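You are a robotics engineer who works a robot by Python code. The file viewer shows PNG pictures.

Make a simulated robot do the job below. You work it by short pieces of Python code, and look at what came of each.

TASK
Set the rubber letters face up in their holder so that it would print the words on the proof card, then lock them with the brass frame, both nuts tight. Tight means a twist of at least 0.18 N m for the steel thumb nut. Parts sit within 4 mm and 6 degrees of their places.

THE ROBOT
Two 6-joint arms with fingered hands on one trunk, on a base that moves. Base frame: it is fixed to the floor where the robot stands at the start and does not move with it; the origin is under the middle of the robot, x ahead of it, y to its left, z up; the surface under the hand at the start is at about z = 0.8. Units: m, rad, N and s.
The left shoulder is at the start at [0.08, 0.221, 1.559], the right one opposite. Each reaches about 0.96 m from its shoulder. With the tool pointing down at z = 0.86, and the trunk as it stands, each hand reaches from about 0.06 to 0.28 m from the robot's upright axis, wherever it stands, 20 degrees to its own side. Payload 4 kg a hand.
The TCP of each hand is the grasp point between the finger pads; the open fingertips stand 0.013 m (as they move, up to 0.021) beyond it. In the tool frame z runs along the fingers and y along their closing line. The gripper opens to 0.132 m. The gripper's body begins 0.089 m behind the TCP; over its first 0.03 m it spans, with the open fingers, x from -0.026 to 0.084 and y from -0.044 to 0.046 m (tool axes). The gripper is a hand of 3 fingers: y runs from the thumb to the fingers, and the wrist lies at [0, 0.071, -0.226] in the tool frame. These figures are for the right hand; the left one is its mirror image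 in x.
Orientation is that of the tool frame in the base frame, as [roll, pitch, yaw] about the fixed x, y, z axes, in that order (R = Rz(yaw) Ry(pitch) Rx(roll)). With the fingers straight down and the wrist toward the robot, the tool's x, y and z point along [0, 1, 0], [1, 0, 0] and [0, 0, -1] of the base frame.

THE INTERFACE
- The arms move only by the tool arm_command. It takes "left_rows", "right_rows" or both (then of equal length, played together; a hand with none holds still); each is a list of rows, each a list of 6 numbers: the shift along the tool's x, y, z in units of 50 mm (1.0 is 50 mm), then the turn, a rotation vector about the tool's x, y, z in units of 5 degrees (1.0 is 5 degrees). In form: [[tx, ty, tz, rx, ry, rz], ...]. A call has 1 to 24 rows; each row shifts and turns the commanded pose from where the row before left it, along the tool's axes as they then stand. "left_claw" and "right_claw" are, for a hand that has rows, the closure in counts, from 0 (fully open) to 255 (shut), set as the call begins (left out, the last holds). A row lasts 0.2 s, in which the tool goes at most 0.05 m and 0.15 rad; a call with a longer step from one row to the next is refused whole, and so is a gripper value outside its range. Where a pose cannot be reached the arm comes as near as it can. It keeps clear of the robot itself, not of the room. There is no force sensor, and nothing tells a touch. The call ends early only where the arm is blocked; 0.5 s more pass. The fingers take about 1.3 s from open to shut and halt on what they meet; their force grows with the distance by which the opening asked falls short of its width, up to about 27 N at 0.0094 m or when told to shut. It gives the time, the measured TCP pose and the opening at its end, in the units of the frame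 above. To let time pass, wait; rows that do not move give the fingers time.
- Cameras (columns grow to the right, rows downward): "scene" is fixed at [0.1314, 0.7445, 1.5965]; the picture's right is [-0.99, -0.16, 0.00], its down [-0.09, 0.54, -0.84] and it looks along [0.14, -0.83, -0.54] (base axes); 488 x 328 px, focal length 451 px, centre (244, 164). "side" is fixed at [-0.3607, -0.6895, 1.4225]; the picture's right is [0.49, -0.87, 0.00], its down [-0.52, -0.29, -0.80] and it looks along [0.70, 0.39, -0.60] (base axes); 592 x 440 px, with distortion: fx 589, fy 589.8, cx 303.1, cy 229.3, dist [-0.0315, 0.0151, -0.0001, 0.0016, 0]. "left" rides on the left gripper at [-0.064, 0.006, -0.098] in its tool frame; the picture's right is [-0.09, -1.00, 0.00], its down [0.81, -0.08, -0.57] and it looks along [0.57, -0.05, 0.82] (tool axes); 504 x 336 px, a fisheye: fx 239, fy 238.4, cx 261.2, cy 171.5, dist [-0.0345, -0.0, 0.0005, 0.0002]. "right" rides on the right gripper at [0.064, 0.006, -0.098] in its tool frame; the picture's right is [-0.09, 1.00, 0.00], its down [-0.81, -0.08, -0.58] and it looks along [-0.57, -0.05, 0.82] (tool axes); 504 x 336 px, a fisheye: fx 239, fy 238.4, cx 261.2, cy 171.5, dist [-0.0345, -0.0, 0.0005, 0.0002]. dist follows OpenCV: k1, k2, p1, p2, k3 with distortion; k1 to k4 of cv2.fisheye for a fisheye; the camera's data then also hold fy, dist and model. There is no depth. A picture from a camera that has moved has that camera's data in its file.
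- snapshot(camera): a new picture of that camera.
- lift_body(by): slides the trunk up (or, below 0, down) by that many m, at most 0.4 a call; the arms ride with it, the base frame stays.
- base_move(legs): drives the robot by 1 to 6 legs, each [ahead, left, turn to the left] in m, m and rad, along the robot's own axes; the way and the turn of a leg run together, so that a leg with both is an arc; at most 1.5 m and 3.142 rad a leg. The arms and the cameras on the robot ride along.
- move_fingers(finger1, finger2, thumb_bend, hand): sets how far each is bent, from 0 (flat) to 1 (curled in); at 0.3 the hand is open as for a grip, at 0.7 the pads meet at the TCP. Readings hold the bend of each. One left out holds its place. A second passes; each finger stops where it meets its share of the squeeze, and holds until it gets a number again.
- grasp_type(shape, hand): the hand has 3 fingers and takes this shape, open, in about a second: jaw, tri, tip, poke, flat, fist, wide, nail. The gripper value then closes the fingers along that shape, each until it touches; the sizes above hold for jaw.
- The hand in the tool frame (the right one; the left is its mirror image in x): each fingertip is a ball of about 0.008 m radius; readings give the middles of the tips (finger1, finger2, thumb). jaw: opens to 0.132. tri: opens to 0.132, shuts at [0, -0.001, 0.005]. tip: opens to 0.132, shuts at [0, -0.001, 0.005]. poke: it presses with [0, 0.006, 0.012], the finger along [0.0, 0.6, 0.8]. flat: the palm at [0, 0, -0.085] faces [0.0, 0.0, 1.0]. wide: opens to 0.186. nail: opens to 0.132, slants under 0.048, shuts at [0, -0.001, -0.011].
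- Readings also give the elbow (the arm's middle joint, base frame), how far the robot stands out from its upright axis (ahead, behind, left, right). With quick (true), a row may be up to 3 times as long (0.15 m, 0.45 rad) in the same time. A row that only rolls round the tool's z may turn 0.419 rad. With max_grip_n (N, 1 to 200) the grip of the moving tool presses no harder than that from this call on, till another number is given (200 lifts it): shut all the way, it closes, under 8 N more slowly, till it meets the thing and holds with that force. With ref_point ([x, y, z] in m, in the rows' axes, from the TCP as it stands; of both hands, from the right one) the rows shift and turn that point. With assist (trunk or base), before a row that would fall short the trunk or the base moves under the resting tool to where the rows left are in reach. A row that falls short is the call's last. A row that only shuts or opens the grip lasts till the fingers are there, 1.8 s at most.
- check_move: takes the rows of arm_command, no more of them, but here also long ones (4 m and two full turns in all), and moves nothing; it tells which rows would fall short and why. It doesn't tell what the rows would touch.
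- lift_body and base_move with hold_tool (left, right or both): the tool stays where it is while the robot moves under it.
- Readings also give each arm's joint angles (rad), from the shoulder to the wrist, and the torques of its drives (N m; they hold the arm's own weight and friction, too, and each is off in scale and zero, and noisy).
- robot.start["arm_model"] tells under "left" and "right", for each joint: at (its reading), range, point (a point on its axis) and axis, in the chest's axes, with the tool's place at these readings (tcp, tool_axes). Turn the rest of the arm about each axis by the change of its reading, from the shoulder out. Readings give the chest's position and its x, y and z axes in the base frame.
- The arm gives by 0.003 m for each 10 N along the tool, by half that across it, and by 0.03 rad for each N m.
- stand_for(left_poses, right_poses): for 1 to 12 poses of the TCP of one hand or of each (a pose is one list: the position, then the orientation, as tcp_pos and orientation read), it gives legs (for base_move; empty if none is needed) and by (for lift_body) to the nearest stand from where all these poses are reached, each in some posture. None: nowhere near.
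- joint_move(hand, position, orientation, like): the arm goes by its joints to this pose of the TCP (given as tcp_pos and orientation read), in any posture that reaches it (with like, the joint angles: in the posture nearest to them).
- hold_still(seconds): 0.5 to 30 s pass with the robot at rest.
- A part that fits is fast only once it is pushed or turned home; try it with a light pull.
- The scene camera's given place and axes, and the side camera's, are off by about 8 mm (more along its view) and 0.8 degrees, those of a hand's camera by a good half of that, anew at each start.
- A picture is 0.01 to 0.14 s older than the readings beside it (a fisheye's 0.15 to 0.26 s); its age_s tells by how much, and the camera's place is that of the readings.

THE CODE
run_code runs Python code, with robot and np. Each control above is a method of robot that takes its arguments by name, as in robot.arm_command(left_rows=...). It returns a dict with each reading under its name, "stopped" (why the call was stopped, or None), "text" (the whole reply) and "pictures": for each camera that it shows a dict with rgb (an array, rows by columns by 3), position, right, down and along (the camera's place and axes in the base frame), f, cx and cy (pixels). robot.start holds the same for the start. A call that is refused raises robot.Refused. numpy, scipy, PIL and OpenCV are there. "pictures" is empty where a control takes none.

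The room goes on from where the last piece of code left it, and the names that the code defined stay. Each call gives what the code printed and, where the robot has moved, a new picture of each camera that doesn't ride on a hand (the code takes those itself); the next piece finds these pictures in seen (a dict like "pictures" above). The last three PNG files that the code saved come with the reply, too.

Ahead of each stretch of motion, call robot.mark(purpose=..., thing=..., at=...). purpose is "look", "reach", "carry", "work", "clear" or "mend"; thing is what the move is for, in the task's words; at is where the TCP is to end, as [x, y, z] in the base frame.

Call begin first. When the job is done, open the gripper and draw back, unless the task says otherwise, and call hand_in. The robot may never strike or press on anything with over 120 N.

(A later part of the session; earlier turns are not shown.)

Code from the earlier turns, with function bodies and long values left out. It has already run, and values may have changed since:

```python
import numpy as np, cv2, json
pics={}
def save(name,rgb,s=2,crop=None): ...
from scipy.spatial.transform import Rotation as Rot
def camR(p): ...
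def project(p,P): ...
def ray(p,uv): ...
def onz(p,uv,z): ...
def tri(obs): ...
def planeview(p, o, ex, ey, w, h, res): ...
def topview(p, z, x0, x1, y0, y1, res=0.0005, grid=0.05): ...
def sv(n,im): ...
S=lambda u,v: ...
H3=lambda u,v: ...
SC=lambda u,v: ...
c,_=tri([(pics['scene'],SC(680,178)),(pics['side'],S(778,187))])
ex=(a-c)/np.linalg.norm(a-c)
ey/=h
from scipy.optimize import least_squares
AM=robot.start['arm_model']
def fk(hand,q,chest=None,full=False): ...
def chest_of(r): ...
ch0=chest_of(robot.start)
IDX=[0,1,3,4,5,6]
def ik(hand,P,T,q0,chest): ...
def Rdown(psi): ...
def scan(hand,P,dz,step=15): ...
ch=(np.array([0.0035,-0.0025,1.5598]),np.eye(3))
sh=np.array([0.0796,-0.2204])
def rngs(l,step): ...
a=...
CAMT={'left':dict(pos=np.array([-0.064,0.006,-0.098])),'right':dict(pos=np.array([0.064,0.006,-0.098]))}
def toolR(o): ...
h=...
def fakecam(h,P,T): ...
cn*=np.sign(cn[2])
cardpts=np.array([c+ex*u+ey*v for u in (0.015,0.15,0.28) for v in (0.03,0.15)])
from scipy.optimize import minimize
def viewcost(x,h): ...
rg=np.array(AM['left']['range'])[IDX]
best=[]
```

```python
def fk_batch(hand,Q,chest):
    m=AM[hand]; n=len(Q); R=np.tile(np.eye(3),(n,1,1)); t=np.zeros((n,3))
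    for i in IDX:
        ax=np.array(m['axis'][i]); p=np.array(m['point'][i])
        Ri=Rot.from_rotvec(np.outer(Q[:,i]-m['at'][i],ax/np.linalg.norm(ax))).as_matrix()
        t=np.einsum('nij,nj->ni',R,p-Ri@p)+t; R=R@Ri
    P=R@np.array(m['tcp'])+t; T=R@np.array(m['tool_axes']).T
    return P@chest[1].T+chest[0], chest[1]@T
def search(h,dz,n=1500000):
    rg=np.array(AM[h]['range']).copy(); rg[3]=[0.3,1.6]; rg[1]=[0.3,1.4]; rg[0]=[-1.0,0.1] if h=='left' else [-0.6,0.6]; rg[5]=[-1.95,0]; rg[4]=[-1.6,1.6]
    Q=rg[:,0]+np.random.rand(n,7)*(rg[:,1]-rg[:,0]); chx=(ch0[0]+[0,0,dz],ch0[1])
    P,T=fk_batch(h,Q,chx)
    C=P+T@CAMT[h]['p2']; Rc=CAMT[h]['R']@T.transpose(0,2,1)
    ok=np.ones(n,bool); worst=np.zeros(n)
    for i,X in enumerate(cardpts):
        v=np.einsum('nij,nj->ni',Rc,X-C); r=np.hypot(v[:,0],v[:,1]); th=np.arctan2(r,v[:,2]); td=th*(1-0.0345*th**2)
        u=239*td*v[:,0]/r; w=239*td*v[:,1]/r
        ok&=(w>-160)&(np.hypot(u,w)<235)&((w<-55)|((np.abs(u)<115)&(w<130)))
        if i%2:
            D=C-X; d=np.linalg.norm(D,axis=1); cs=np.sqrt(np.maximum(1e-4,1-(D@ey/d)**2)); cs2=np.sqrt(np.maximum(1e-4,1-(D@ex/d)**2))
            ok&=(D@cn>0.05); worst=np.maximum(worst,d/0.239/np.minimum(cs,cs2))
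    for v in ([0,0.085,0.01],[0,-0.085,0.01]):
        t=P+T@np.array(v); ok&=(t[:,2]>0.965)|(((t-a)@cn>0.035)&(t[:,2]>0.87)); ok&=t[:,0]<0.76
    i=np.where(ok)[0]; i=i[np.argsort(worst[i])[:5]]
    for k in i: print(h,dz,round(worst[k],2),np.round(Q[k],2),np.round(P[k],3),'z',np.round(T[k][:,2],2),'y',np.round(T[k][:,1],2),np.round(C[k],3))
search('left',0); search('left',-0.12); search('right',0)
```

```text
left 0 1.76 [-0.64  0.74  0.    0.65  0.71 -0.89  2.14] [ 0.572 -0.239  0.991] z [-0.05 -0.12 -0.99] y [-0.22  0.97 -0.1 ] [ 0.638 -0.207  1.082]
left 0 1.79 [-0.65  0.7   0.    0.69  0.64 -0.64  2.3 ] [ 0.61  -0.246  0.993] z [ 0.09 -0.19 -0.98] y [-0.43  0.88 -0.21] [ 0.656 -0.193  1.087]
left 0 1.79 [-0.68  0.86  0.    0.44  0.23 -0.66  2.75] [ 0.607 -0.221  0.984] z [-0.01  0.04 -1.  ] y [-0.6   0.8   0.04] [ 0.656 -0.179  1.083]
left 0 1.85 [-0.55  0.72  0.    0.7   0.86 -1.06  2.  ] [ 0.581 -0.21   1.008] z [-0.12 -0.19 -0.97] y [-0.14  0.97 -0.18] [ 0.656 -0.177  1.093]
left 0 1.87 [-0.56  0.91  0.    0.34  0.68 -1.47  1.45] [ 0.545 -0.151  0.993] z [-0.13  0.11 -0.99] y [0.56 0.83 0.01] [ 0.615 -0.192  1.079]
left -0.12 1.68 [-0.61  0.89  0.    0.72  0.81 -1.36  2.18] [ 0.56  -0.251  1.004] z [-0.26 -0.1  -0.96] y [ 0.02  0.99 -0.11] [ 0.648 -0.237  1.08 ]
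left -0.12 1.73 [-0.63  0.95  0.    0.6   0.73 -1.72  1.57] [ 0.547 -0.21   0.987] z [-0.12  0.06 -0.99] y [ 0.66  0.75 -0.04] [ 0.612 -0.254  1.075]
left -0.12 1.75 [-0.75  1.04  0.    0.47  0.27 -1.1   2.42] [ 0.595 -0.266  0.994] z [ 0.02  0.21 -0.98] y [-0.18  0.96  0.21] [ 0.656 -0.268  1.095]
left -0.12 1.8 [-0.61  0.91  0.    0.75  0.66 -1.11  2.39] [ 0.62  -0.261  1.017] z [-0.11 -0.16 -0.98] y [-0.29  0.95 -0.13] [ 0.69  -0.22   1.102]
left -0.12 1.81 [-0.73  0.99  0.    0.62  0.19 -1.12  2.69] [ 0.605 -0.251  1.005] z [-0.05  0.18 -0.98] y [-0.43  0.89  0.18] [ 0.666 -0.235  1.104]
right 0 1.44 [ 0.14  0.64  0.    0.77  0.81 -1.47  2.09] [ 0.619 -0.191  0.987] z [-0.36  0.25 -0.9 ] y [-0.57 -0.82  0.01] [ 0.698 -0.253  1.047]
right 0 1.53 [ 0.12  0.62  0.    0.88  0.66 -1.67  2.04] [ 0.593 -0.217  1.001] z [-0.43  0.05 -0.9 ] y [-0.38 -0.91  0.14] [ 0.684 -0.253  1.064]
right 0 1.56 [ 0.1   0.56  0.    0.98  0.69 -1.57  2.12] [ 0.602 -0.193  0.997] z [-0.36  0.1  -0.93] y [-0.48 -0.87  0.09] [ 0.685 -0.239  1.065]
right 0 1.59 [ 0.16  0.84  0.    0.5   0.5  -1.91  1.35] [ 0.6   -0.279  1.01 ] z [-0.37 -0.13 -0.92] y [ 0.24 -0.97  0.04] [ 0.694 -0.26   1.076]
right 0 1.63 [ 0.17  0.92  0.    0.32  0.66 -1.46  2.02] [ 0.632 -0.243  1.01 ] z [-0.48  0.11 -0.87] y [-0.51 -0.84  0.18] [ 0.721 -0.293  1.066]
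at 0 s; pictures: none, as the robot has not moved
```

```python
from scipy.spatial.transform import Slerp
r=robot.snapshot(camera='left'); print(r.keys()); print(r['text'][:600])
def pose_of(r,h): return np.array(r[h+'_tcp_pos'],float),toolR(r[h+'_orientation'])
def mkrows(P0,T0,poses):
    rows=[]
    for P,T in poses:
        rows.append([float(v) for v in np.r_[T0.T@(P-P0)/0.05,Rot.from_matrix(T0.T@T).as_rotvec()/np.radians(5)]]); P0,T0=P,T
    return rows
def seg(P0,T0,P1,T1,vmax=0.045,wmax=0.145,n=None):
    ang=Rot.from_matrix(T0.T@T1).magnitude()
    if n is None: n=max(1,int(np.ceil(max(np.linalg.norm(np.array(P1)-P0)/vmax,ang/wmax))))
    sl=Slerp([0,1],Rot.from_matrix([T0,T1]))
    return [(P0+(np.array(P1)-P0)*(i+1)/n,sl((i+1)/n).as_matrix()) for i in range(n)]
P0,T0=pose_of(robot.start,'left')
for psi,P1 in [(110,[0.60,-0.235,0.975]),(110,[0.60,-0.235,0.955]),(120,[0.61,-0.235,0.97]),(105,[0.59,-0.24,0.96])]:
    T1=Rdown(np.radians(psi)); q=robot.start['left_joint angles']; ms=[]
    ps=seg(P0,T0,P1,T1)
    for P,T in ps: q,e,m=ik('left',P,T,q,ch0); ms.append(round(m,2) if e<1e-3 else -round(e,3))
    p=fakecam('left',np.array(P1),T1)
    print(psi,P1,np.round(q,2),ms,np.round(project(p,cardpts)).tolist())
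    print(robot.check_move(left_rows=mkrows(P0,T0,ps))['text'][:500])
```

```text
dict_keys(['stopped', 'text', 'taken', 'pictures'])
taken
110 [0.6, -0.235, 0.975] [-0.67  0.95  0.    0.21  0.62 -0.62  2.18] [np.float64(0.1), np.float64(0.19), np.float64(0.28), np.float64(0.32), np.float64(0.32), np.float64(0.33), np.float64(0.35), np.float64(0.36), np.float64(0.37), np.float64(0.37), np.float64(0.34), np.float64(0.28), np.float64(-0.001), np.float64(-0.004)] [[291.0, 253.0], [317.0, 170.0], [188.0, 190.0], [240.0, 104.0], [79.0, 108.0], [155.0, 39.0]]
every row is in reach
left fingertips at the last pose, as now bent (base frame): [[0.585, -0.161, 0.971], [0.562, -0.169, 0.971], [0.624, -0.305, 0.972]]
110 [0.6, -0.235, 0.955] [-0.67  0.92  0.    0.21  0.65 -0.58  2.13] [np.float64(0.11), np.float64(0.21), np.float64(0.25), np.float64(0.18), np.float64(-0.001), np.float64(-0.001), np.float64(-0.001), np.float64(-0.002), np.float64(-0.002), np.float64(-0.003), np.float64(-0.004), np.float64(-0.006), np.float64(-0.008), np.float64(-0.012)] [[293.0, 268.0], [320.0, 179.0], [182.0, 205.0], [238.0, 110.0], [66.0, 118.0], [148.0, 41.0]]
left hand would fall short: row 11, 13, 14 (row 11: the arm is stretched; short by 0.008 m and 0.07 rad; the last pose is in reach with the trunk moved by -0.15 m; with assist the robot looks for a place from which the rows are in reach)
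left fingertips at the last pose, as now bent (base frame): [[0.585, -0.161, 0.951], [0.562, -0.169, 0.951], [0.624, -0.305, 0.953]]
120 [0.61, -0.235, 0.97] [-0.67  0.94  0.    0.21  0.48 -0.52  2.42] [np.float64(0.1), np.float64(0.19), np.float64(0.28), np.float64(0.32), np.float64(0.32), np.float64(0.33), np.float64(0.35), np.float64(0.37), np.float64(0.38), np.float64(0.38), np.float64(0.36), np.float64(0.3), np.float64(0.18), np.float64(-0.004), np.float64(-0.007)] [[262.0, 263.0], [297.0, 183.0], [168.0, 189.0], [231.0, 108.0], [71.0, 90.0], [158.0, 29.0]]
left hand would fall short: row 15 (row 15: the arm is stretched; short by 0.008 m and 0.105 rad; the last pose is in reach with the trunk moved by -0.15 m; with assist the robot looks for a place from which the rows are in reach)
left fingertips at the last pose, as now bent (base frame): [[0.582, -0.164, 0.966], [0.561, -0.176, 0.966], [0.646, -0.299, 0.968]]
105 [0.59, -0.24, 0.96] [-0.68  0.93  0.    0.21  0.69 -0.63  2.05] [np.float64(0.11), np.float64(0.21), np.float64(0.28), np.float64(0.18), np.float64(0.18), np.float64(0.18), np.float64(0.18), np.float64(0.18), np.float64(-0.001), np.float64(-0.002), np.float64(-0.004), np.float64(-0.006), np.float64(-0.009)] [[305.0, 256.0], [327.0, 165.0], [188.0, 196.0], [239.0, 101.0], [69.0, 119.0], [145.0, 41.0]]
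left hand would fall short: row 12 (row 12: the arm is stretched; short by 0.013 m and 0.14 rad; the last pose is in reach with the trunk moved by -0.15 m; with assist the robot looks for a place from which the rows are in reach)
left fingertips at the last pose, as now bent (base frame): [[0.581, -0.165, 0.956], [0.558, -0.171, 0.956], [0.608, -0.312, 0.957]]
at 0 s; pictures: scene, side
```

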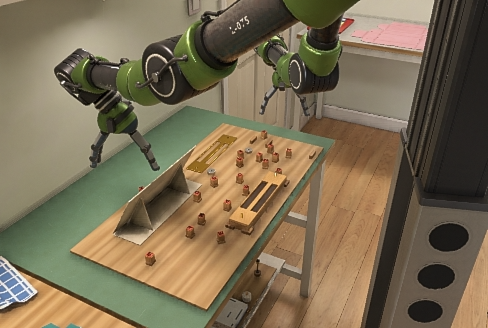

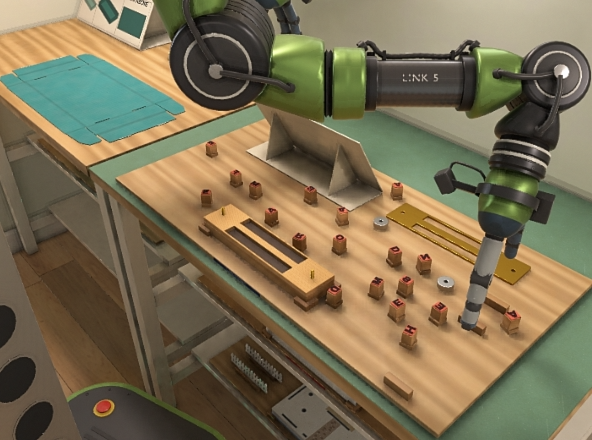

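```python
def snap(c,n=1):
    ps=[robot.snapshot(camera=c)['pictures'][c] for _ in range(n)]
    p=dict(ps[-1])
    if n>1: p['rgb']=np.clip(np.mean([q['rgb'].astype(float) for q in ps],0)+0.5,0,255).astype(np.uint8)
    return p
pics0={c:snap(c,6) for c in ['scene','side','left','right']}
print([np.abs(pics0[c]['rgb'].astype(float)-pics[c]['rgb']).mean() for c in pics0])
P1=np.array([0.593,-0.228,0.983]); T1=Rdown(np.radians(110))
ps=seg(P0,T0,P1,T1); rows=mkrows(P0,T0,ps)
print(robot.check_move(left_rows=rows)['text'][:200])
robot.mark(purpose='look',thing='proof card',at=P1.tolist())
r=robot.arm_command(left_rows=rows); print(r['text']); print(r['pictures'].keys())
L1=snap('left',4); print({k:v for k,v in L1.items() if k!='rgb'})
save('left.png',L1['rgb'],3)
sv('card.png',planeview(L1,c-0.01*ey-0.01*ex,ex,ey,np.linalg.norm(a-c)+0.03,h+0.03 if isinstance(h,float) else 0.19,0.00025))
```

```text
[np.float64(0.6207412868186059), np.float64(1.461299651924652), np.float64(9.025789714033762), np.float64(10.455309901738474)]
every row is in reach
left fingertips at the last pose, as now bent (base frame): [[0.578, -0.154, 0.979], [0.555, -0.162, 0.979], [0.617, -0.298, 0.981]]
time_s: 4.3
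left_tcp_pos: [0.5932, -0.2271, 0.9836]
left_orientation: [-3.138, 0.003, -2.798]
left_grip_width: 0.1318
left_shape: jaw
left_bend: [0.3, 0.3, 0.3]
left_fingertips: [[-0.0121, 0.0745, 0.005], [0.0122, 0.0746, 0.0044], [0.0005, -0.075, 0.0038]]
left_joint angles: [-0.661, 0.761, 0.0, 0.614, 0.49, -0.815, 2.337]
left_joint torques: [0.85, 21.78, -0.14, 6.88, 0.21, 0.28, 0.0]
left_elbow: [0.3039, 0.0441, 1.3149]
right_tcp_pos: [0.214, -0.6234, 0.941]
right_orientation: [-3.138, -0.003, 1.571]
right_grip_width: 0.1317
right_shape: jaw
right_bend: [0.3, 0.3, 0.3]
right_fingertips: [[0.0124, 0.0735, 0.0048], [-0.0127, 0.0737, 0.0046], [-0.0005, -0.0754, 0.0039]]
right_joint angles: [1.103, 0.188, 0.0, 1.408, -0.648, -1.885, -1.216]
right_joint torques: [-0.69, 11.85, 0.25, 5.55, -0.28, -0.17, 0.12]
right_elbow: [0.1314, -0.3169, 1.2004]
left joints allow a turn about the tool's z of: [0.175, -0.349]
trunk travel left (down, up): [-0.812, 0.028]
robot x, y, heading: [-0.0004, 0.0034, -0.003]
stands out: [0.676, 0.29, 0.318, 0.675]
chest position: [0.0032, -0.0025, 1.5598]
chest axes: [[1.0, 0.0, -0.0021], [0.0, 1.0, 0.0019], [0.0021, -0.0019, 1.0]]
dict_keys([])
{'position': array([ 0.6489, -0.1998,  1.0812]), 'right': array([ 0.4234, -0.9059,  0.0047]), 'down': array([-0.7435, -0.3444,  0.5733]), 'along': array([-0.5177, -0.2462, -0.8194]), 'f': 239.0, 'cx': 261.2, 'cy': 171.5, 'fy': 238.4, 'dist': array([-0.0345, -0.    ,  0.0005,  0.0002]), 'model': 'fisheye', 'age_s': 0.233}

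Python died in this piece (out of memory, or a crash in a library). The names are as they were before it; the robot is as its last call left it.
at 4 s; pictures: scene, side, left.png
```

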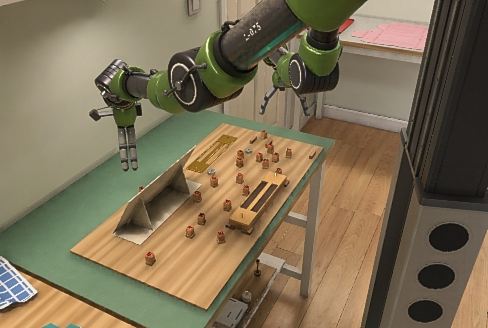

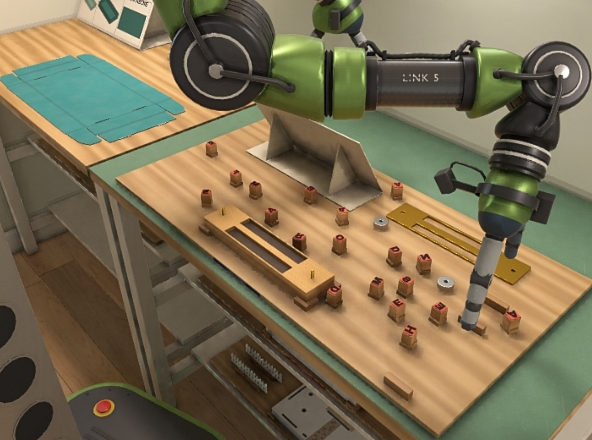

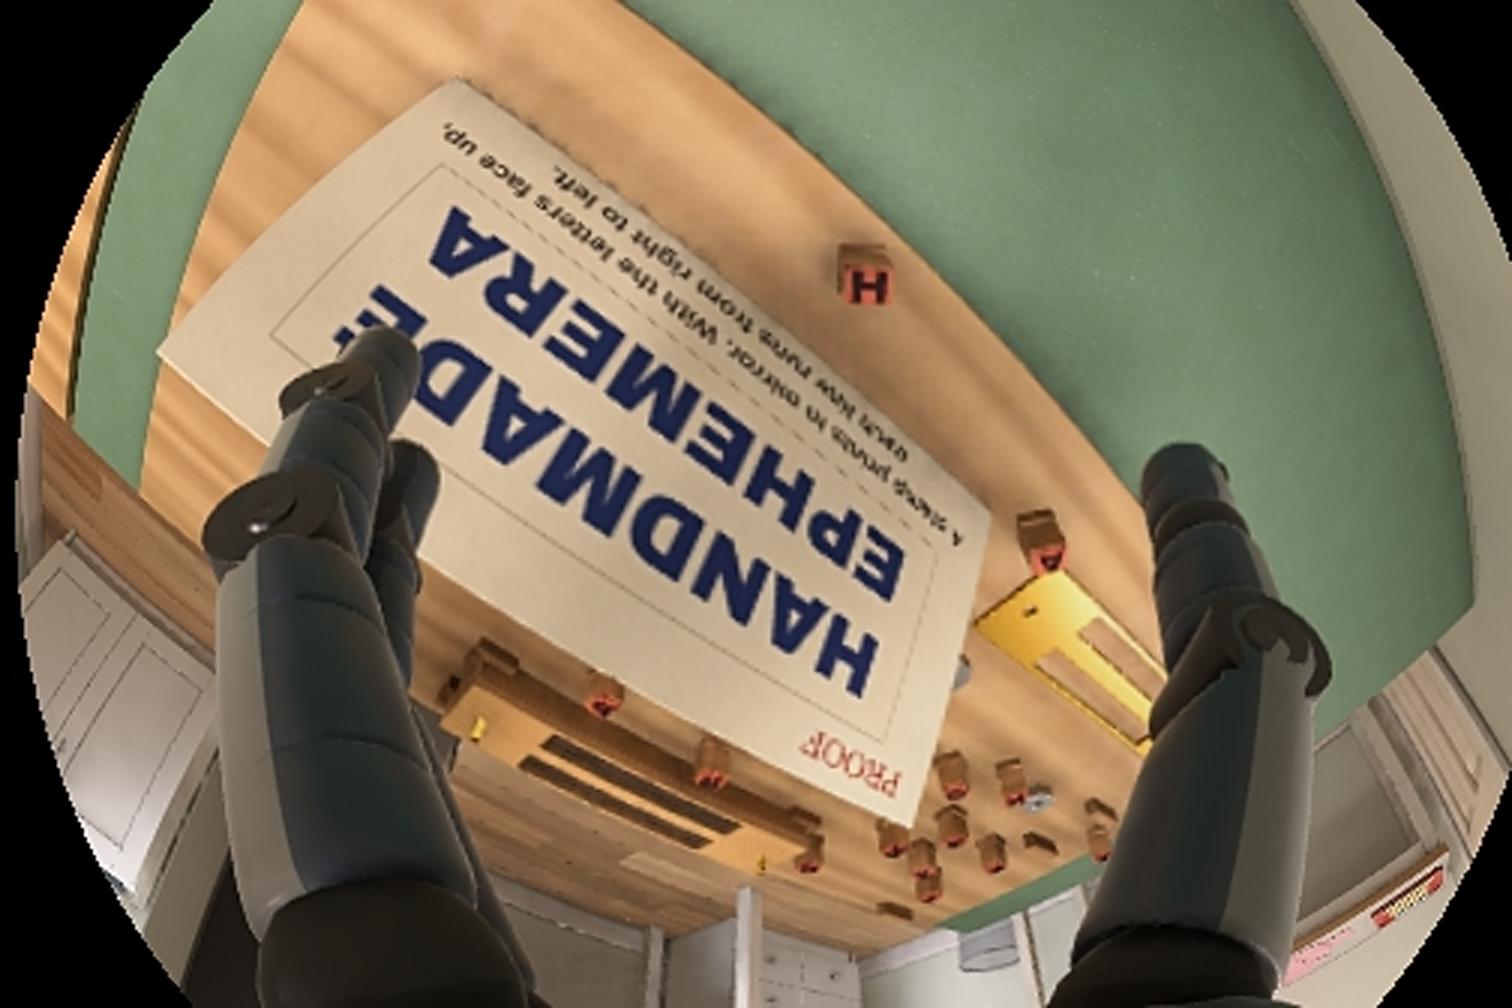

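```python
import pickle,os
def snap(cn_,n=1):
    ps=[robot.snapshot(camera=cn_)['pictures'][cn_] for _ in range(n)]
    p=dict(ps[-1])
    if n>1: p['rgb']=np.clip(np.mean([q['rgb'].astype(float) for q in ps],0)+0.5,0,255).astype(np.uint8)
    return p
SHOTS={}
def keep(name,p):
    SHOTS[name]=p; os.makedirs('shots',exist_ok=True); pickle.dump(p,open('shots/%s.pkl'%name,'wb')); return p
for k in pics: keep(k+'0',pics[k])
keep('L1',snap('left',4)); keep('side1',snap('side',6)); keep('scene1',snap('scene',6)); keep('R0b',snap('right',4))
print(fk('left',[-0.661, 0.761, 0.0, 0.614, 0.49, -0.815, 2.337],ch0)[0])
cc=np.array([0.4533,-0.3411,0.94]); cex=np.array([0.2912,0.9564,0.]); cey=np.array([0.467,-0.1415,-0.872])
sv('card.png',planeview(SHOTS['L1'],cc-0.01*cey-0.02*cex,cex,cey,0.335,0.19,0.00028))
sv('t1.png',topview(SHOTS['L1'],0.838,0.44,0.66,-0.46,-0.22,0.00025))
save('side.png',SHOTS['side1']['rgb'],5,(190,130,490,370))
```

```text
[ 0.59016865 -0.22290918  0.98563314]
at 4 s; pictures: card.png, t1.png, side.png
```

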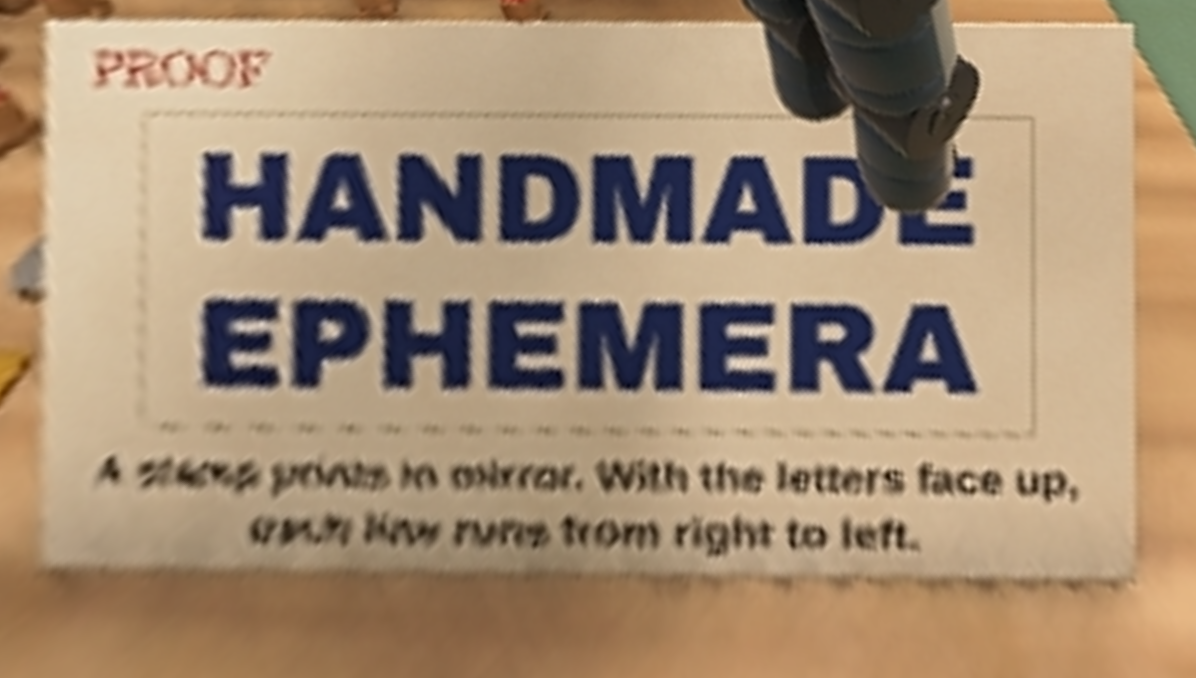

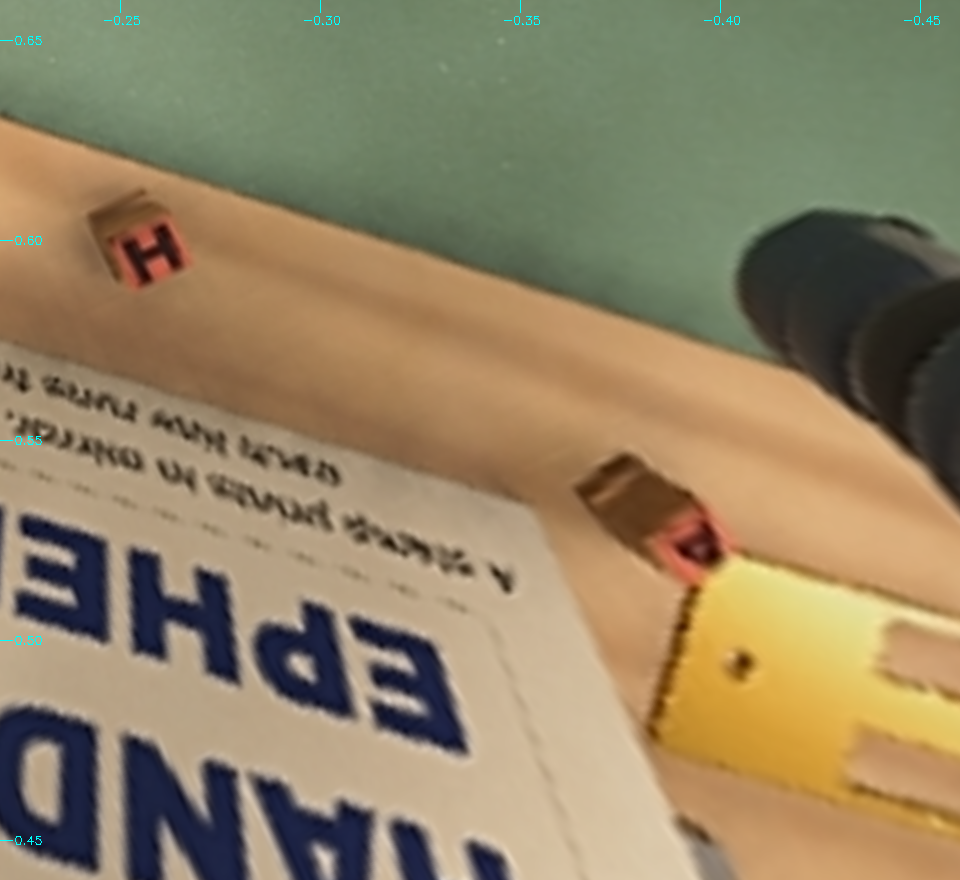

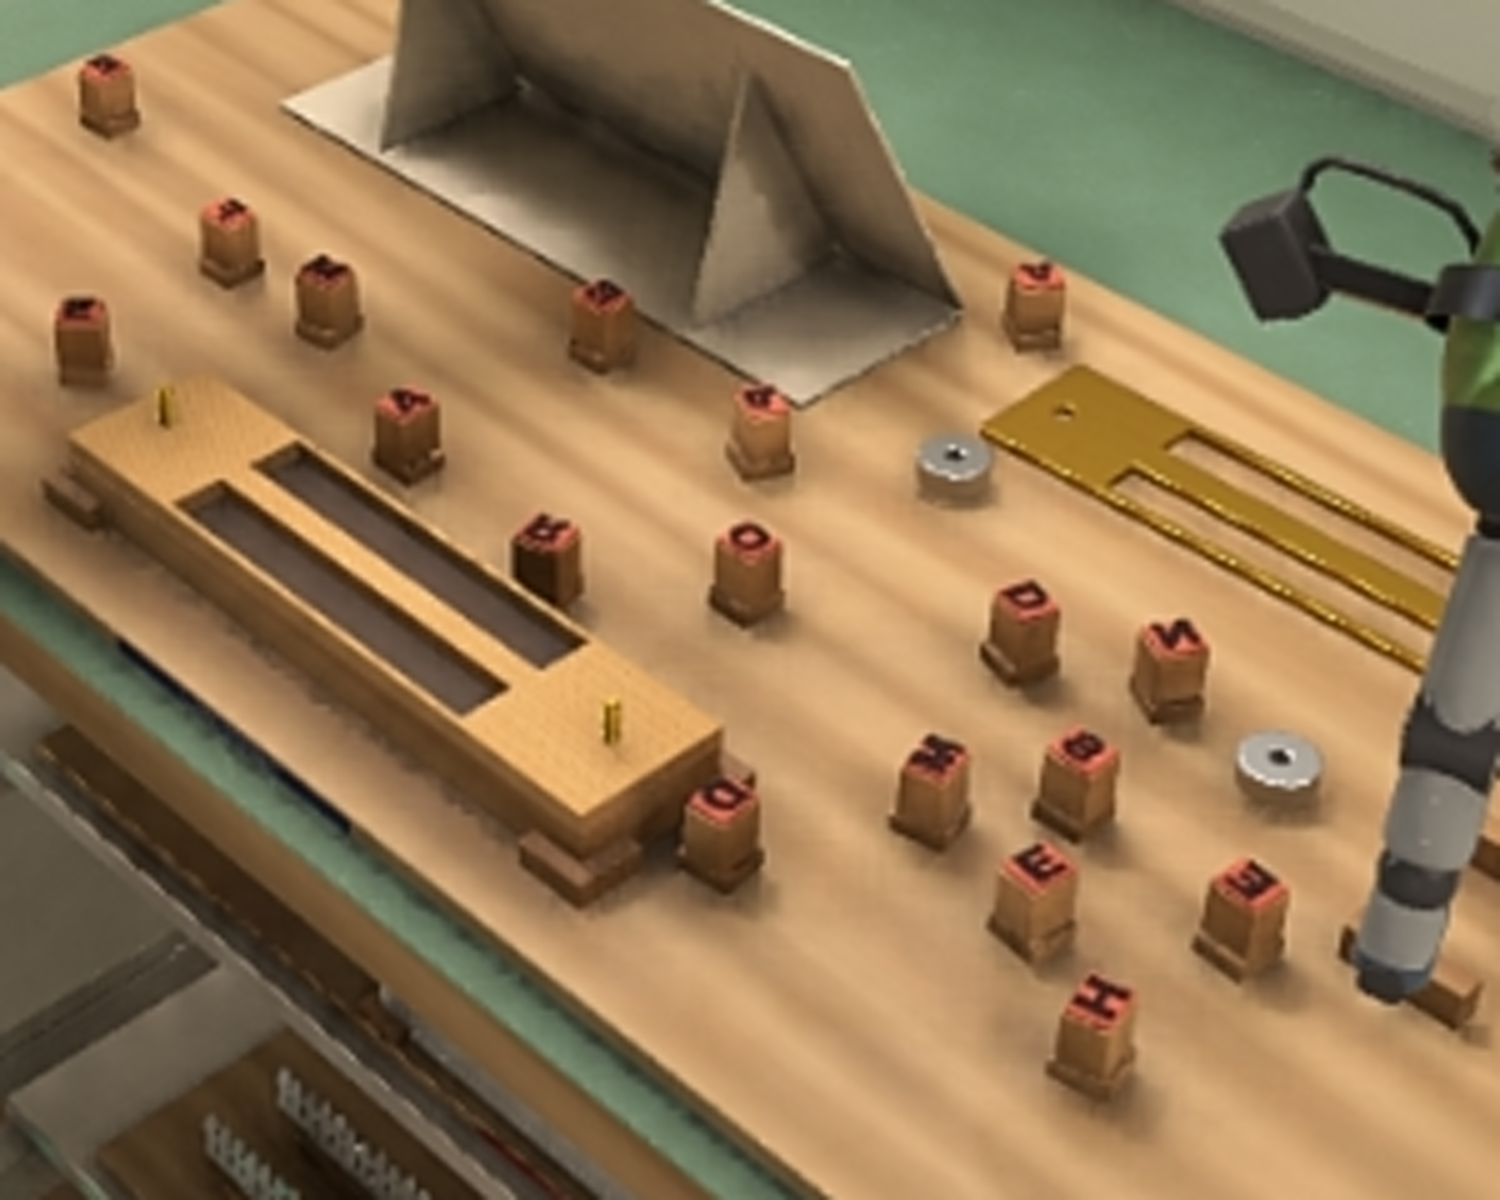

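```python
S5=lambda u,v:(190+(u+0.5)/5-0.5,130+(v+0.5)/5-0.5)
side_px={'E1':(106,67),'F':(229,213),'M1':(327,270),'E2':(82,309),'A1':(408,401),'S':(602,292),'P':(762,399),'A2':(1037,274),'R':(546,529),'O':(749,537),'D1':(1023,596),'N':(1172,634),'M2':(934,756),'B':(1080,748),'E3':(1036,862),'E4':(1248,878),'H1':(1099,997),'D2':(723,795)}
side_px={k:S5(*v) for k,v in side_px.items()}; side_px['A3']=S(1238,703)
ZT=0.842
LET={k:onz(SHOTS['side1'],v,ZT)[0] for k,v in side_px.items()}
LET['H2']=onz(SHOTS['L1'],H3(868,287),0.838)[0]
def tile(p,X,half=0.015,px=180):
    return planeview(p,[X[0]+half,X[1]+half,X[2]],[0,-1,0],[-1,0,0],2*half+1e-9,2*half+1e-9,2*half/px)[:px,:px].copy()
def montage(ts,cols):
    h,w=ts[0].shape[:2]; rows=(len(ts)+cols-1)//cols; M=np.zeros((rows*h,cols*w,3),np.uint8)
    for i,t in enumerate(ts): M[i//cols*h:i//cols*h+h,i%cols*w:i%cols*w+w]=t
    return M
def lab(t,s): cv2.putText(t,s,(3,16),0,0.55,(0,255,255),1); return t
for k,v in LET.items(): print(k,np.round(v,3))
sv('m1.png',montage([lab(tile(SHOTS['side1'] if k!='H2' else SHOTS['L1'],v),k) for k,v in LET.items()],5))
sv('m2.png',topview(SHOTS['left0'],0.842,0.26,0.52,-0.28,0.03,0.00025))
sv('m3.png',topview(SHOTS['R0b'],0.842,0.08,0.44,-0.70,-0.51,0.00025))
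```

```text
E1 [ 0.489 -0.001  0.842]
F [ 0.417 -0.111  0.842]
M1 [ 0.401 -0.165  0.842]
E2 [ 0.336 -0.102  0.842]
A1 [ 0.344 -0.236  0.842]
S [ 0.437 -0.261  0.842]
P [ 0.404 -0.342  0.842]
A2 [ 0.525 -0.395  0.842]
R [ 0.303 -0.313  0.842]
O [ 0.331 -0.373  0.842]
D1 [ 0.346 -0.462  0.842]
N [ 0.351 -0.51   0.842]
M2 [ 0.262 -0.468  0.842]
B [ 0.287 -0.504  0.842]
E3 [ 0.235 -0.511  0.842]
E4 [ 0.258 -0.566  0.842]
H1 [ 0.194 -0.545  0.842]
D2 [ 0.217 -0.421  0.842]
A3 [ 0.29  -0.66   0.842]
H2 [ 0.596 -0.258  0.838]
at 4 s; pictures: m1.png, m2.png, m3.png
```

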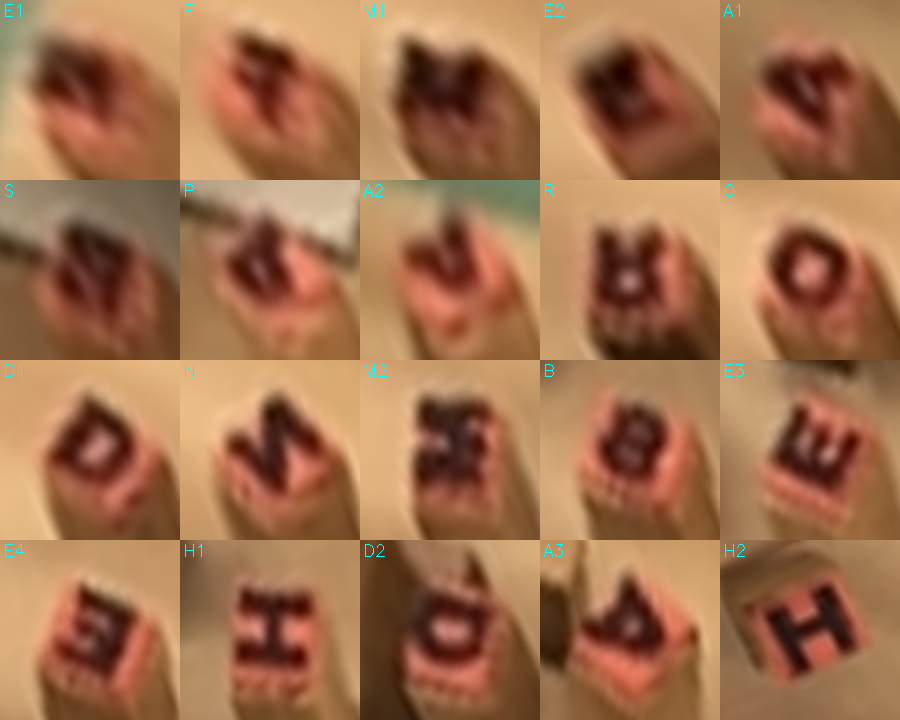

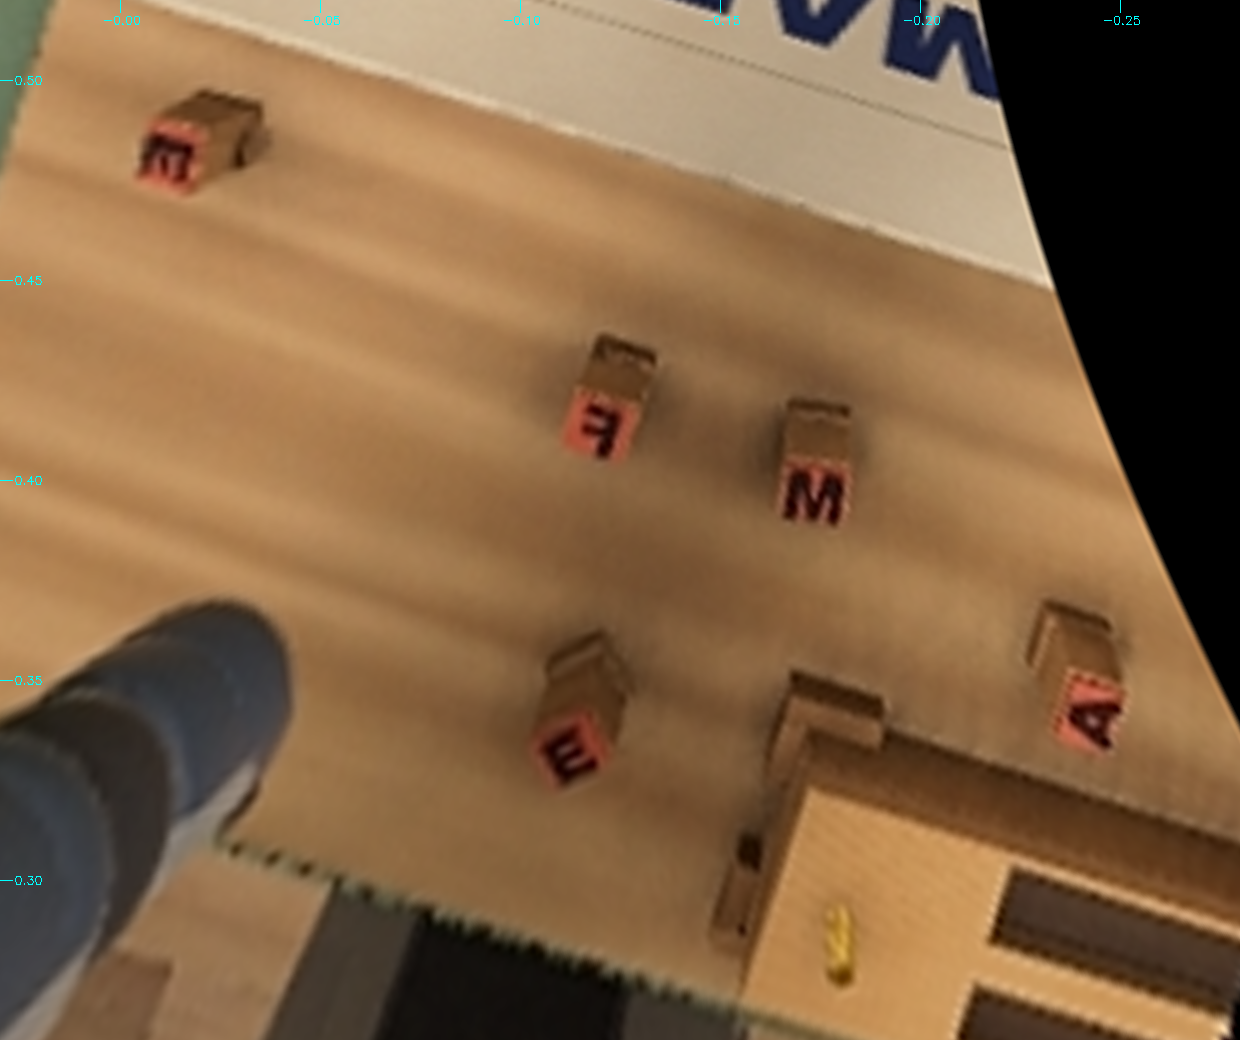

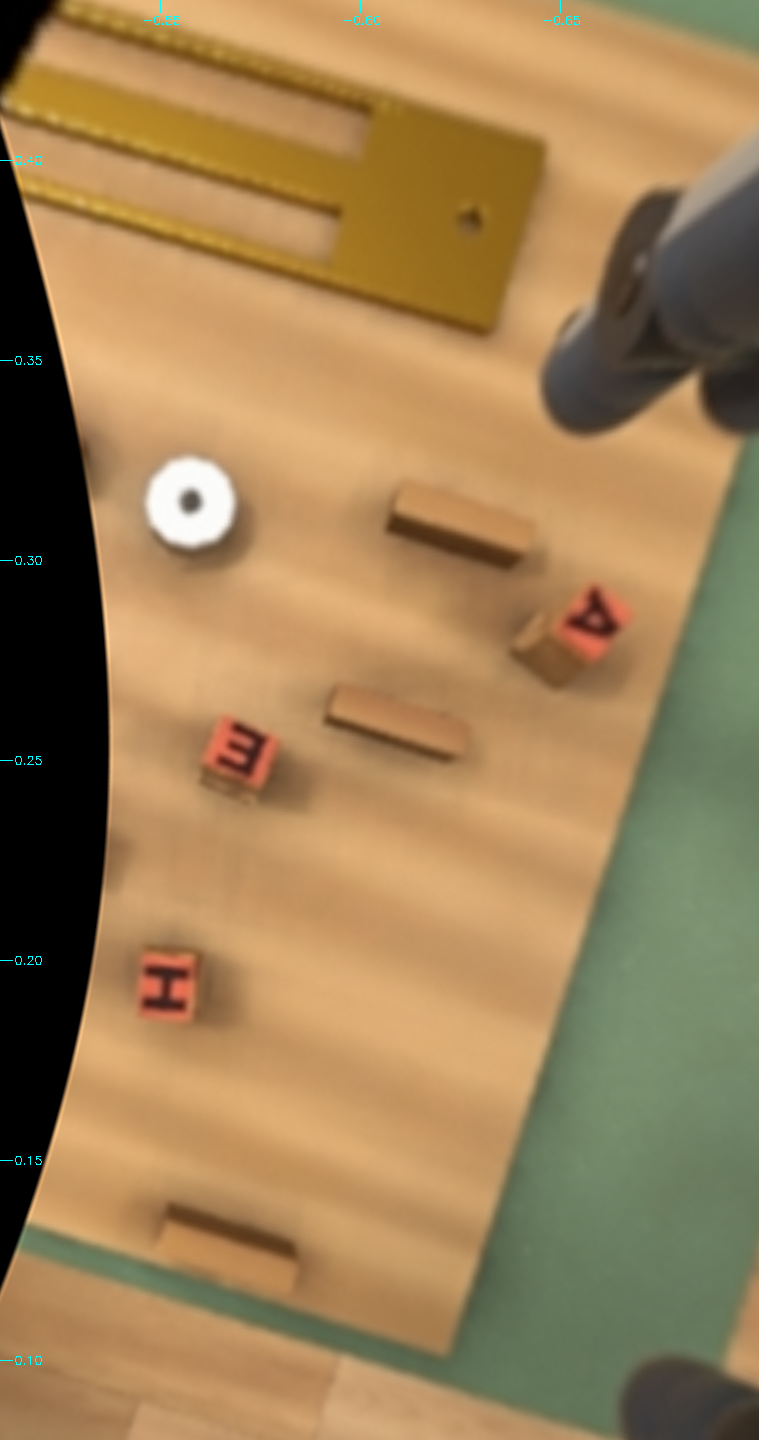

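```python
_ax={h:[np.array(v)/max(np.linalg.norm(v),1e-9) for v in AM[h]['axis']] for h in AM}
_pt={h:[np.array(v) for v in AM[h]['point']] for h in AM}
def rod(a,t):
    K=np.array([[0,-a[2],a[1]],[a[2],0,-a[0]],[-a[1],a[0],0]]); return np.eye(3)+np.sin(t)*K+(1-np.cos(t))*K@K
def fkJ(hand,q,chest):
    m=AM[hand]; R=chest[1].copy(); t=chest[0].copy(); A=[];Pp=[]
    for i in IDX:
        a_=_ax[hand][i]; p=_pt[hand][i]; A.append(R@a_); Pp.append(R@p+t)
        Ri=rod(a_,q[i]-m['at'][i]); t=R@(p-Ri@p)+t; R=R@Ri
    P=R@np.array(m['tcp'])+t; T=R@np.array(m['tool_axes']).T
    A=np.array(A); J=np.r_[np.cross(A,P-np.array(Pp)).T,A.T]
    return P,T,J
def ikf(hand,P,T,q0,chest,it=40):
    # no limits; returns q, error
    q=np.array(q0,float)
    for _ in range(it):
        p,t,J=fkJ(hand,q,chest); E=T@t.T
        w=0.5*np.array([E[2,1]-E[1,2],E[0,2]-E[2,0],E[1,0]-E[0,1]])
        e=np.r_[P-p,0.2*w]; err=np.linalg.norm(e)
        if err<2e-5: break
        J=J*np.array([1,1,1,.2,.2,.2])[:,None]
        dq=J.T@np.linalg.solve(J@J.T+1e-5*np.eye(6),e); dq*=min(1,0.3/np.abs(dq).max())
        q[IDX]+=dq; q[3]=max(q[3],0.25)
    return q,err
def wrap(a): return (a+np.pi)%(2*np.pi)-np.pi
def solve(hand,P,psi,chest):
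    s_=chest[0]+chest[1]@_pt[hand][1]; az=np.arctan2(P[1]-s_[1],P[0]-s_[0]); rel=wrap(psi-az); hd=np.arctan2(chest[1][1,0],chest[1][0,0])
    sg=1 if hand=='left' else -1
    q=np.array([sg*(az-hd),0.3,0,1.2,0,-1.6,0]); n=int(abs(rel)/0.5)+1
    Pn=np.array(P,float); 
    for k in range(n+1): q,e=ikf(hand,Pn,Rdown(az+rel*k/n),q,chest,it=40 if k in(0,n) else 6)
    return q,e,rel
def okq(q,e,m6=1.97): return e<1e-3 and q[3]>0.4 and abs(q[5])<m6 and abs(q[6])<2.93 and abs(q[0])<1.8
TH=np.radians(-17.2); eV=np.array([np.cos(TH),np.sin(TH),0]); eU=np.array([-np.sin(TH),np.cos(TH),0]); HC=np.array([0.272,-0.275,0])
PHI=dict(E1=82,M1=-4,E2=-150,A1=80,P=-140,A2=-130,R=180,D1=140,N=35,M2=85,E3=-115,E4=-22,H1=88,D2=75,A3=-130,H2=25)
for s in (0.14,0.18,0.22):
    print('shift',s)
    base=np.array([0.0035,-0.0025,1.5598])-s*eU
    for u in (-0.063,0.063):
        for ps_ in (0,np.pi):
            o=[]
            for z in (0.863,0.88,0.905):
                q,e,rel=solve('right',HC+u*eU+[0,0,z],TH+ps_,(base+[0,0,0.028],np.eye(3))); o.append((round(q[5],2),round(q[6],2)))
            print('  holder',u,round(np.degrees(rel)),np.array(o).tolist())
    for k,ph in PHI.items():
        o=[]
        for ps_ in (0,np.pi):
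            f=None
            for dz in (0.028,0,-0.03,-0.06,-0.09,-0.12,-0.15,-0.18,-0.21):
                q,e,rel=solve('right',np.r_[LET[k][:2],0.84],np.radians(ph)+ps_,(base+[0,0,dz],np.eye(3)))
                if okq(q,e): f=dz; break
            o.append((round(np.degrees(rel)),f))
        print('  ',k,o)
```

```text
shift 0.14
  holder -0.063 -22 [[-1.98, 0.31], [-2.03, 0.32], [-2.1, 0.34]]
  holder -0.063 158 [[-0.68, -2.21], [-0.72, -2.25], [-0.78, -2.3]]
  holder 0.063 -46 [[-1.87, 0.67], [-1.92, 0.69], [-1.99, 0.73]]
  holder 0.063 134 [[-1.01, -1.82], [-1.05, -1.86], [-1.1, -1.91]]
   E1 [(44, -0.15), (-136, -0.03)]
   M1 [(-32, 0.028), (148, 0.028)]
   E2 [(170, 0.028), (-10, 0.028)]
   A1 [(59, 0.028), (-121, 0.028)]
   P [(-142, 0.028), (38, 0.028)]
   A2 [(-125, 0.028), (55, -0.03)]
   R [(171, 0.028), (-9, 0.028)]
   D1 [(159, 0.028), (-21, 0.028)]
   N [(62, 0.028), (-118, 0.028)]
   M2 [(112, 0.028), (-68, 0.028)]
   E3 [(-76, 0.028), (104, 0.028)]
   E4 [(22, 0.028), (-158, 0.028)]
   H1 [(139, 0.028), (-41, 0.028)]
   D2 [(95, 0.028), (-85, 0.028)]
   A3 [(-79, 0.028), (101, 0.028)]
   H2 [(15, None), (-165, 0)]
shift 0.18
  holder -0.063 -31 [[-1.95, 0.44], [-2.0, 0.46], [-2.07, 0.49]]
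  holder -0.063 149 [[-0.81, -2.02], [-0.85, -2.06], [-0.9, -2.11]]
  holder 0.063 -51 [[-1.83, 0.74], [-1.88, 0.77], [-1.95, 0.81]]
  holder 0.063 129 [[-1.07, -1.77], [-1.11, -1.81], [-1.16, -1.86]]
   E1 [(42, None), (-138, -0.06)]
   M1 [(-35, 0), (145, 0.028)]
   E2 [(167, 0.028), (-13, 0)]
   A1 [(54, 0.028), (-126, 0.028)]
   P [(-148, 0.028), (32, 0.028)]
   A2 [(-130, 0.028), (50, -0.03)]
   R [(164, 0.028), (-16, 0.028)]
   D1 [(152, 0.028), (-28, 0.028)]
   N [(55, 0.028), (-125, 0.028)]
   M2 [(103, 0.028), (-77, 0.028)]
   E3 [(-85, 0.028), (95, 0.028)]
   E4 [(15, 0.028), (-165, 0.028)]
   H1 [(130, 0.028), (-50, 0.028)]
   D2 [(83, 0.028), (-97, 0.028)]
   A3 [(-85, 0.028), (95, 0.028)]
   H2 [(12, None), (-168, 0)]
shift 0.22
  holder -0.063 -39 [[-1.92, 0.56], [-1.97, 0.58], [-2.04, 0.61]]
  holder -0.063 141 [[-0.92, -1.9], [-0.95, -1.94], [-1.01, -1.99]]
  holder 0.063 -55 [[-1.78, 0.8], [-1.83, 0.83], [-1.9, 0.87]]
  holder 0.063 125 [[-1.11, -1.73], [-1.15, -1.76], [-1.21, -1.81]]
   E1 [(40, None), (-140, -0.09)]
   M1 [(-38, -0.03), (142, 0.028)]
   E2 [(164, 0.028), (-16, -0.03)]
   A1 [(49, 0.028), (-131, 0.028)]
   P [(-153, 0.028), (27, 0.028)]
   A2 [(-134, 0.028), (46, -0.06)]
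   R [(158, 0.028), (-22, 0.028)]
   D1 [(145, 0.028), (-35, 0.028)]
   N [(48, 0.028), (-132, 0.028)]
   M2 [(94, 0.028), (-86, 0.028)]
   E3 [(-95, 0.028), (85, 0.028)]
   E4 [(7, 0.028), (-173, 0.028)]
   H1 [(121, 0.028), (-59, 0.028)]
   D2 [(72, 0.028), (-108, 0.028)]
   A3 [(-90, 0.028), (90, 0.028)]
   H2 [(8, None), (-172, -0.03)]
at 4 s; pictures: none, as the robot has not moved
```

```python
from scipy.interpolate import PchipInterpolator
def curve(wps,vmax=0.044,wmax=0.14,n=None,ease=True):
    # wps: rows of (x,y,z,psi); returns points (without the first) along a smooth curve
    W=np.array(wps,float); d=np.maximum(np.linalg.norm(np.diff(W[:,:3],axis=0),axis=1)/vmax,np.abs(np.diff(W[:,3]))/wmax)+1e-6
    s=np.r_[0,np.cumsum(d)]; f=PchipInterpolator(s,W); ss=np.linspace(0,s[-1],400); X=f(ss)
    dd=np.maximum(np.linalg.norm(np.diff(X[:,:3],axis=0),axis=1)/vmax,np.abs(np.diff(X[:,3]))/wmax)+1e-9; cs=np.r_[0,np.cumsum(dd)]
    if n is None: n=int(np.ceil(cs[-1]+(1.0 if ease and cs[-1]>2 else 0)))
    w=np.ones(n)
    if ease and n>=cs[-1]+1 and n>2: w[0]=w[-1]=0.5
    t=np.cumsum(w)/w.sum()*cs[-1]
    return f(np.interp(t,cs,ss))
def poses(C): return [(np.array(c_[:3]),Rdown(c_[3])) for c_ in C]
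def psi_of(T): return np.arctan2(T[1,1],T[0,1])
D=np.radians
CMD={'left':(np.array([0.593,-0.228,0.983]),Rdown(D(110))),'right':pose_of(robot.start,'right')}
CL=curve([[0.593,-0.228,0.983,D(110)],[0.56,-0.1,1.02,D(124)],[0.40,0.33,1.05,D(165)]])
CR=curve([[*CMD['right'][0],0],[0.295,-0.282,0.915,D(73)]],n=len(CL))
rl=mkrows(*CMD['left'],poses(CL)); rr=mkrows(*CMD['right'],poses(CR))
print(len(rl)); print(robot.check_move(left_rows=rl,right_rows=rr)['text'])
q=np.array(robot.start['right_joint angles'])
for P,T in poses(CR): q,e=ikf('right',P,T,q,ch0); print(np.round(q,2),end=' ')
q=np.array([-0.661, 0.761, 0.0, 0.614, 0.49, -0.815, 2.337])
for P,T in poses(CL): q,e=ikf('left',P,T,q,ch0); print(np.round(q,2),end=' ')
```

```text
15
every row is in reach
left fingertips at the last pose, as now bent (base frame): [[0.331, 0.362, 1.045], [0.325, 0.338, 1.046], [0.472, 0.311, 1.047]]
right fingertips at the last pose, as now bent (base frame): [[0.305, -0.208, 0.91], [0.328, -0.215, 0.91], [0.273, -0.354, 0.911]]
[ 1.08  0.16  0.    1.43 -0.65 -1.87 -1.23] [ 1.03  0.09  0.    1.51 -0.66 -1.85 -1.28] [ 0.98  0.03  0.    1.58 -0.67 -1.83 -1.31] [ 0.93 -0.03  0.    1.64 -0.68 -1.81 -1.34] [ 0.87 -0.09  0.    1.7  -0.68 -1.79 -1.37] [ 0.8  -0.14  0.    1.75 -0.68 -1.77 -1.38] [ 0.73 -0.19  0.    1.79 -0.68 -1.75 -1.39] [ 0.65 -0.24  0.    1.82 -0.68 -1.73 -1.39] [ 0.56 -0.28  0.    1.85 -0.68 -1.72 -1.39] [ 0.46 -0.31  0.    1.87 -0.68 -1.72 -1.38] [ 0.36 -0.34  0.    1.88 -0.68 -1.71 -1.36] [ 0.25 -0.36  0.    1.89 -0.68 -1.71 -1.34] [ 0.14 -0.37  0.    1.9  -0.67 -1.72 -1.32] [ 0.03 -0.38  0.    1.9  -0.67 -1.73 -1.3 ] [-0.03 -0.38  0.    1.89 -0.67 -1.73 -1.29] [-0.65  0.7   0.    0.75  0.44 -0.87  2.42] [-0.61  0.55  0.    1.05  0.37 -0.99  2.54] [-0.57  0.44  0.    1.26  0.33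 -1.07  2.62] [-0.52  0.34  0.    1.42  0.3  -1.13  2.67] [-0.47  0.25  0.    1.56  0.28 -1.17  2.71] [-0.41  0.17  0.    1.68  0.27 -1.21  2.73] [-0.35  0.1   0.    1.79  0.26 -1.24  2.75] [-0.28  0.03  0.    1.88  0.26 -1.26  2.75] [-0.19 -0.04  0.    1.96  0.27 -1.28  2.74] [-0.1  -0.09  0.    2.03  0.29 -1.3   2.71] [ 0.01 -0.14  0.    2.09  0.32 -1.32  2.68] [ 0.13 -0.19  0.    2.13  0.35 -1.34  2.63] [ 0.26 -0.21  0.    2.16  0.39 -1.36  2.56] [ 0.4  -0.23  0.    2.18  0.43 -1.39  2.5 ] [ 0.47 -0.23  0.    2.18  0.45 -1.4   2.46]
at 4 s; pictures: scene, side
```

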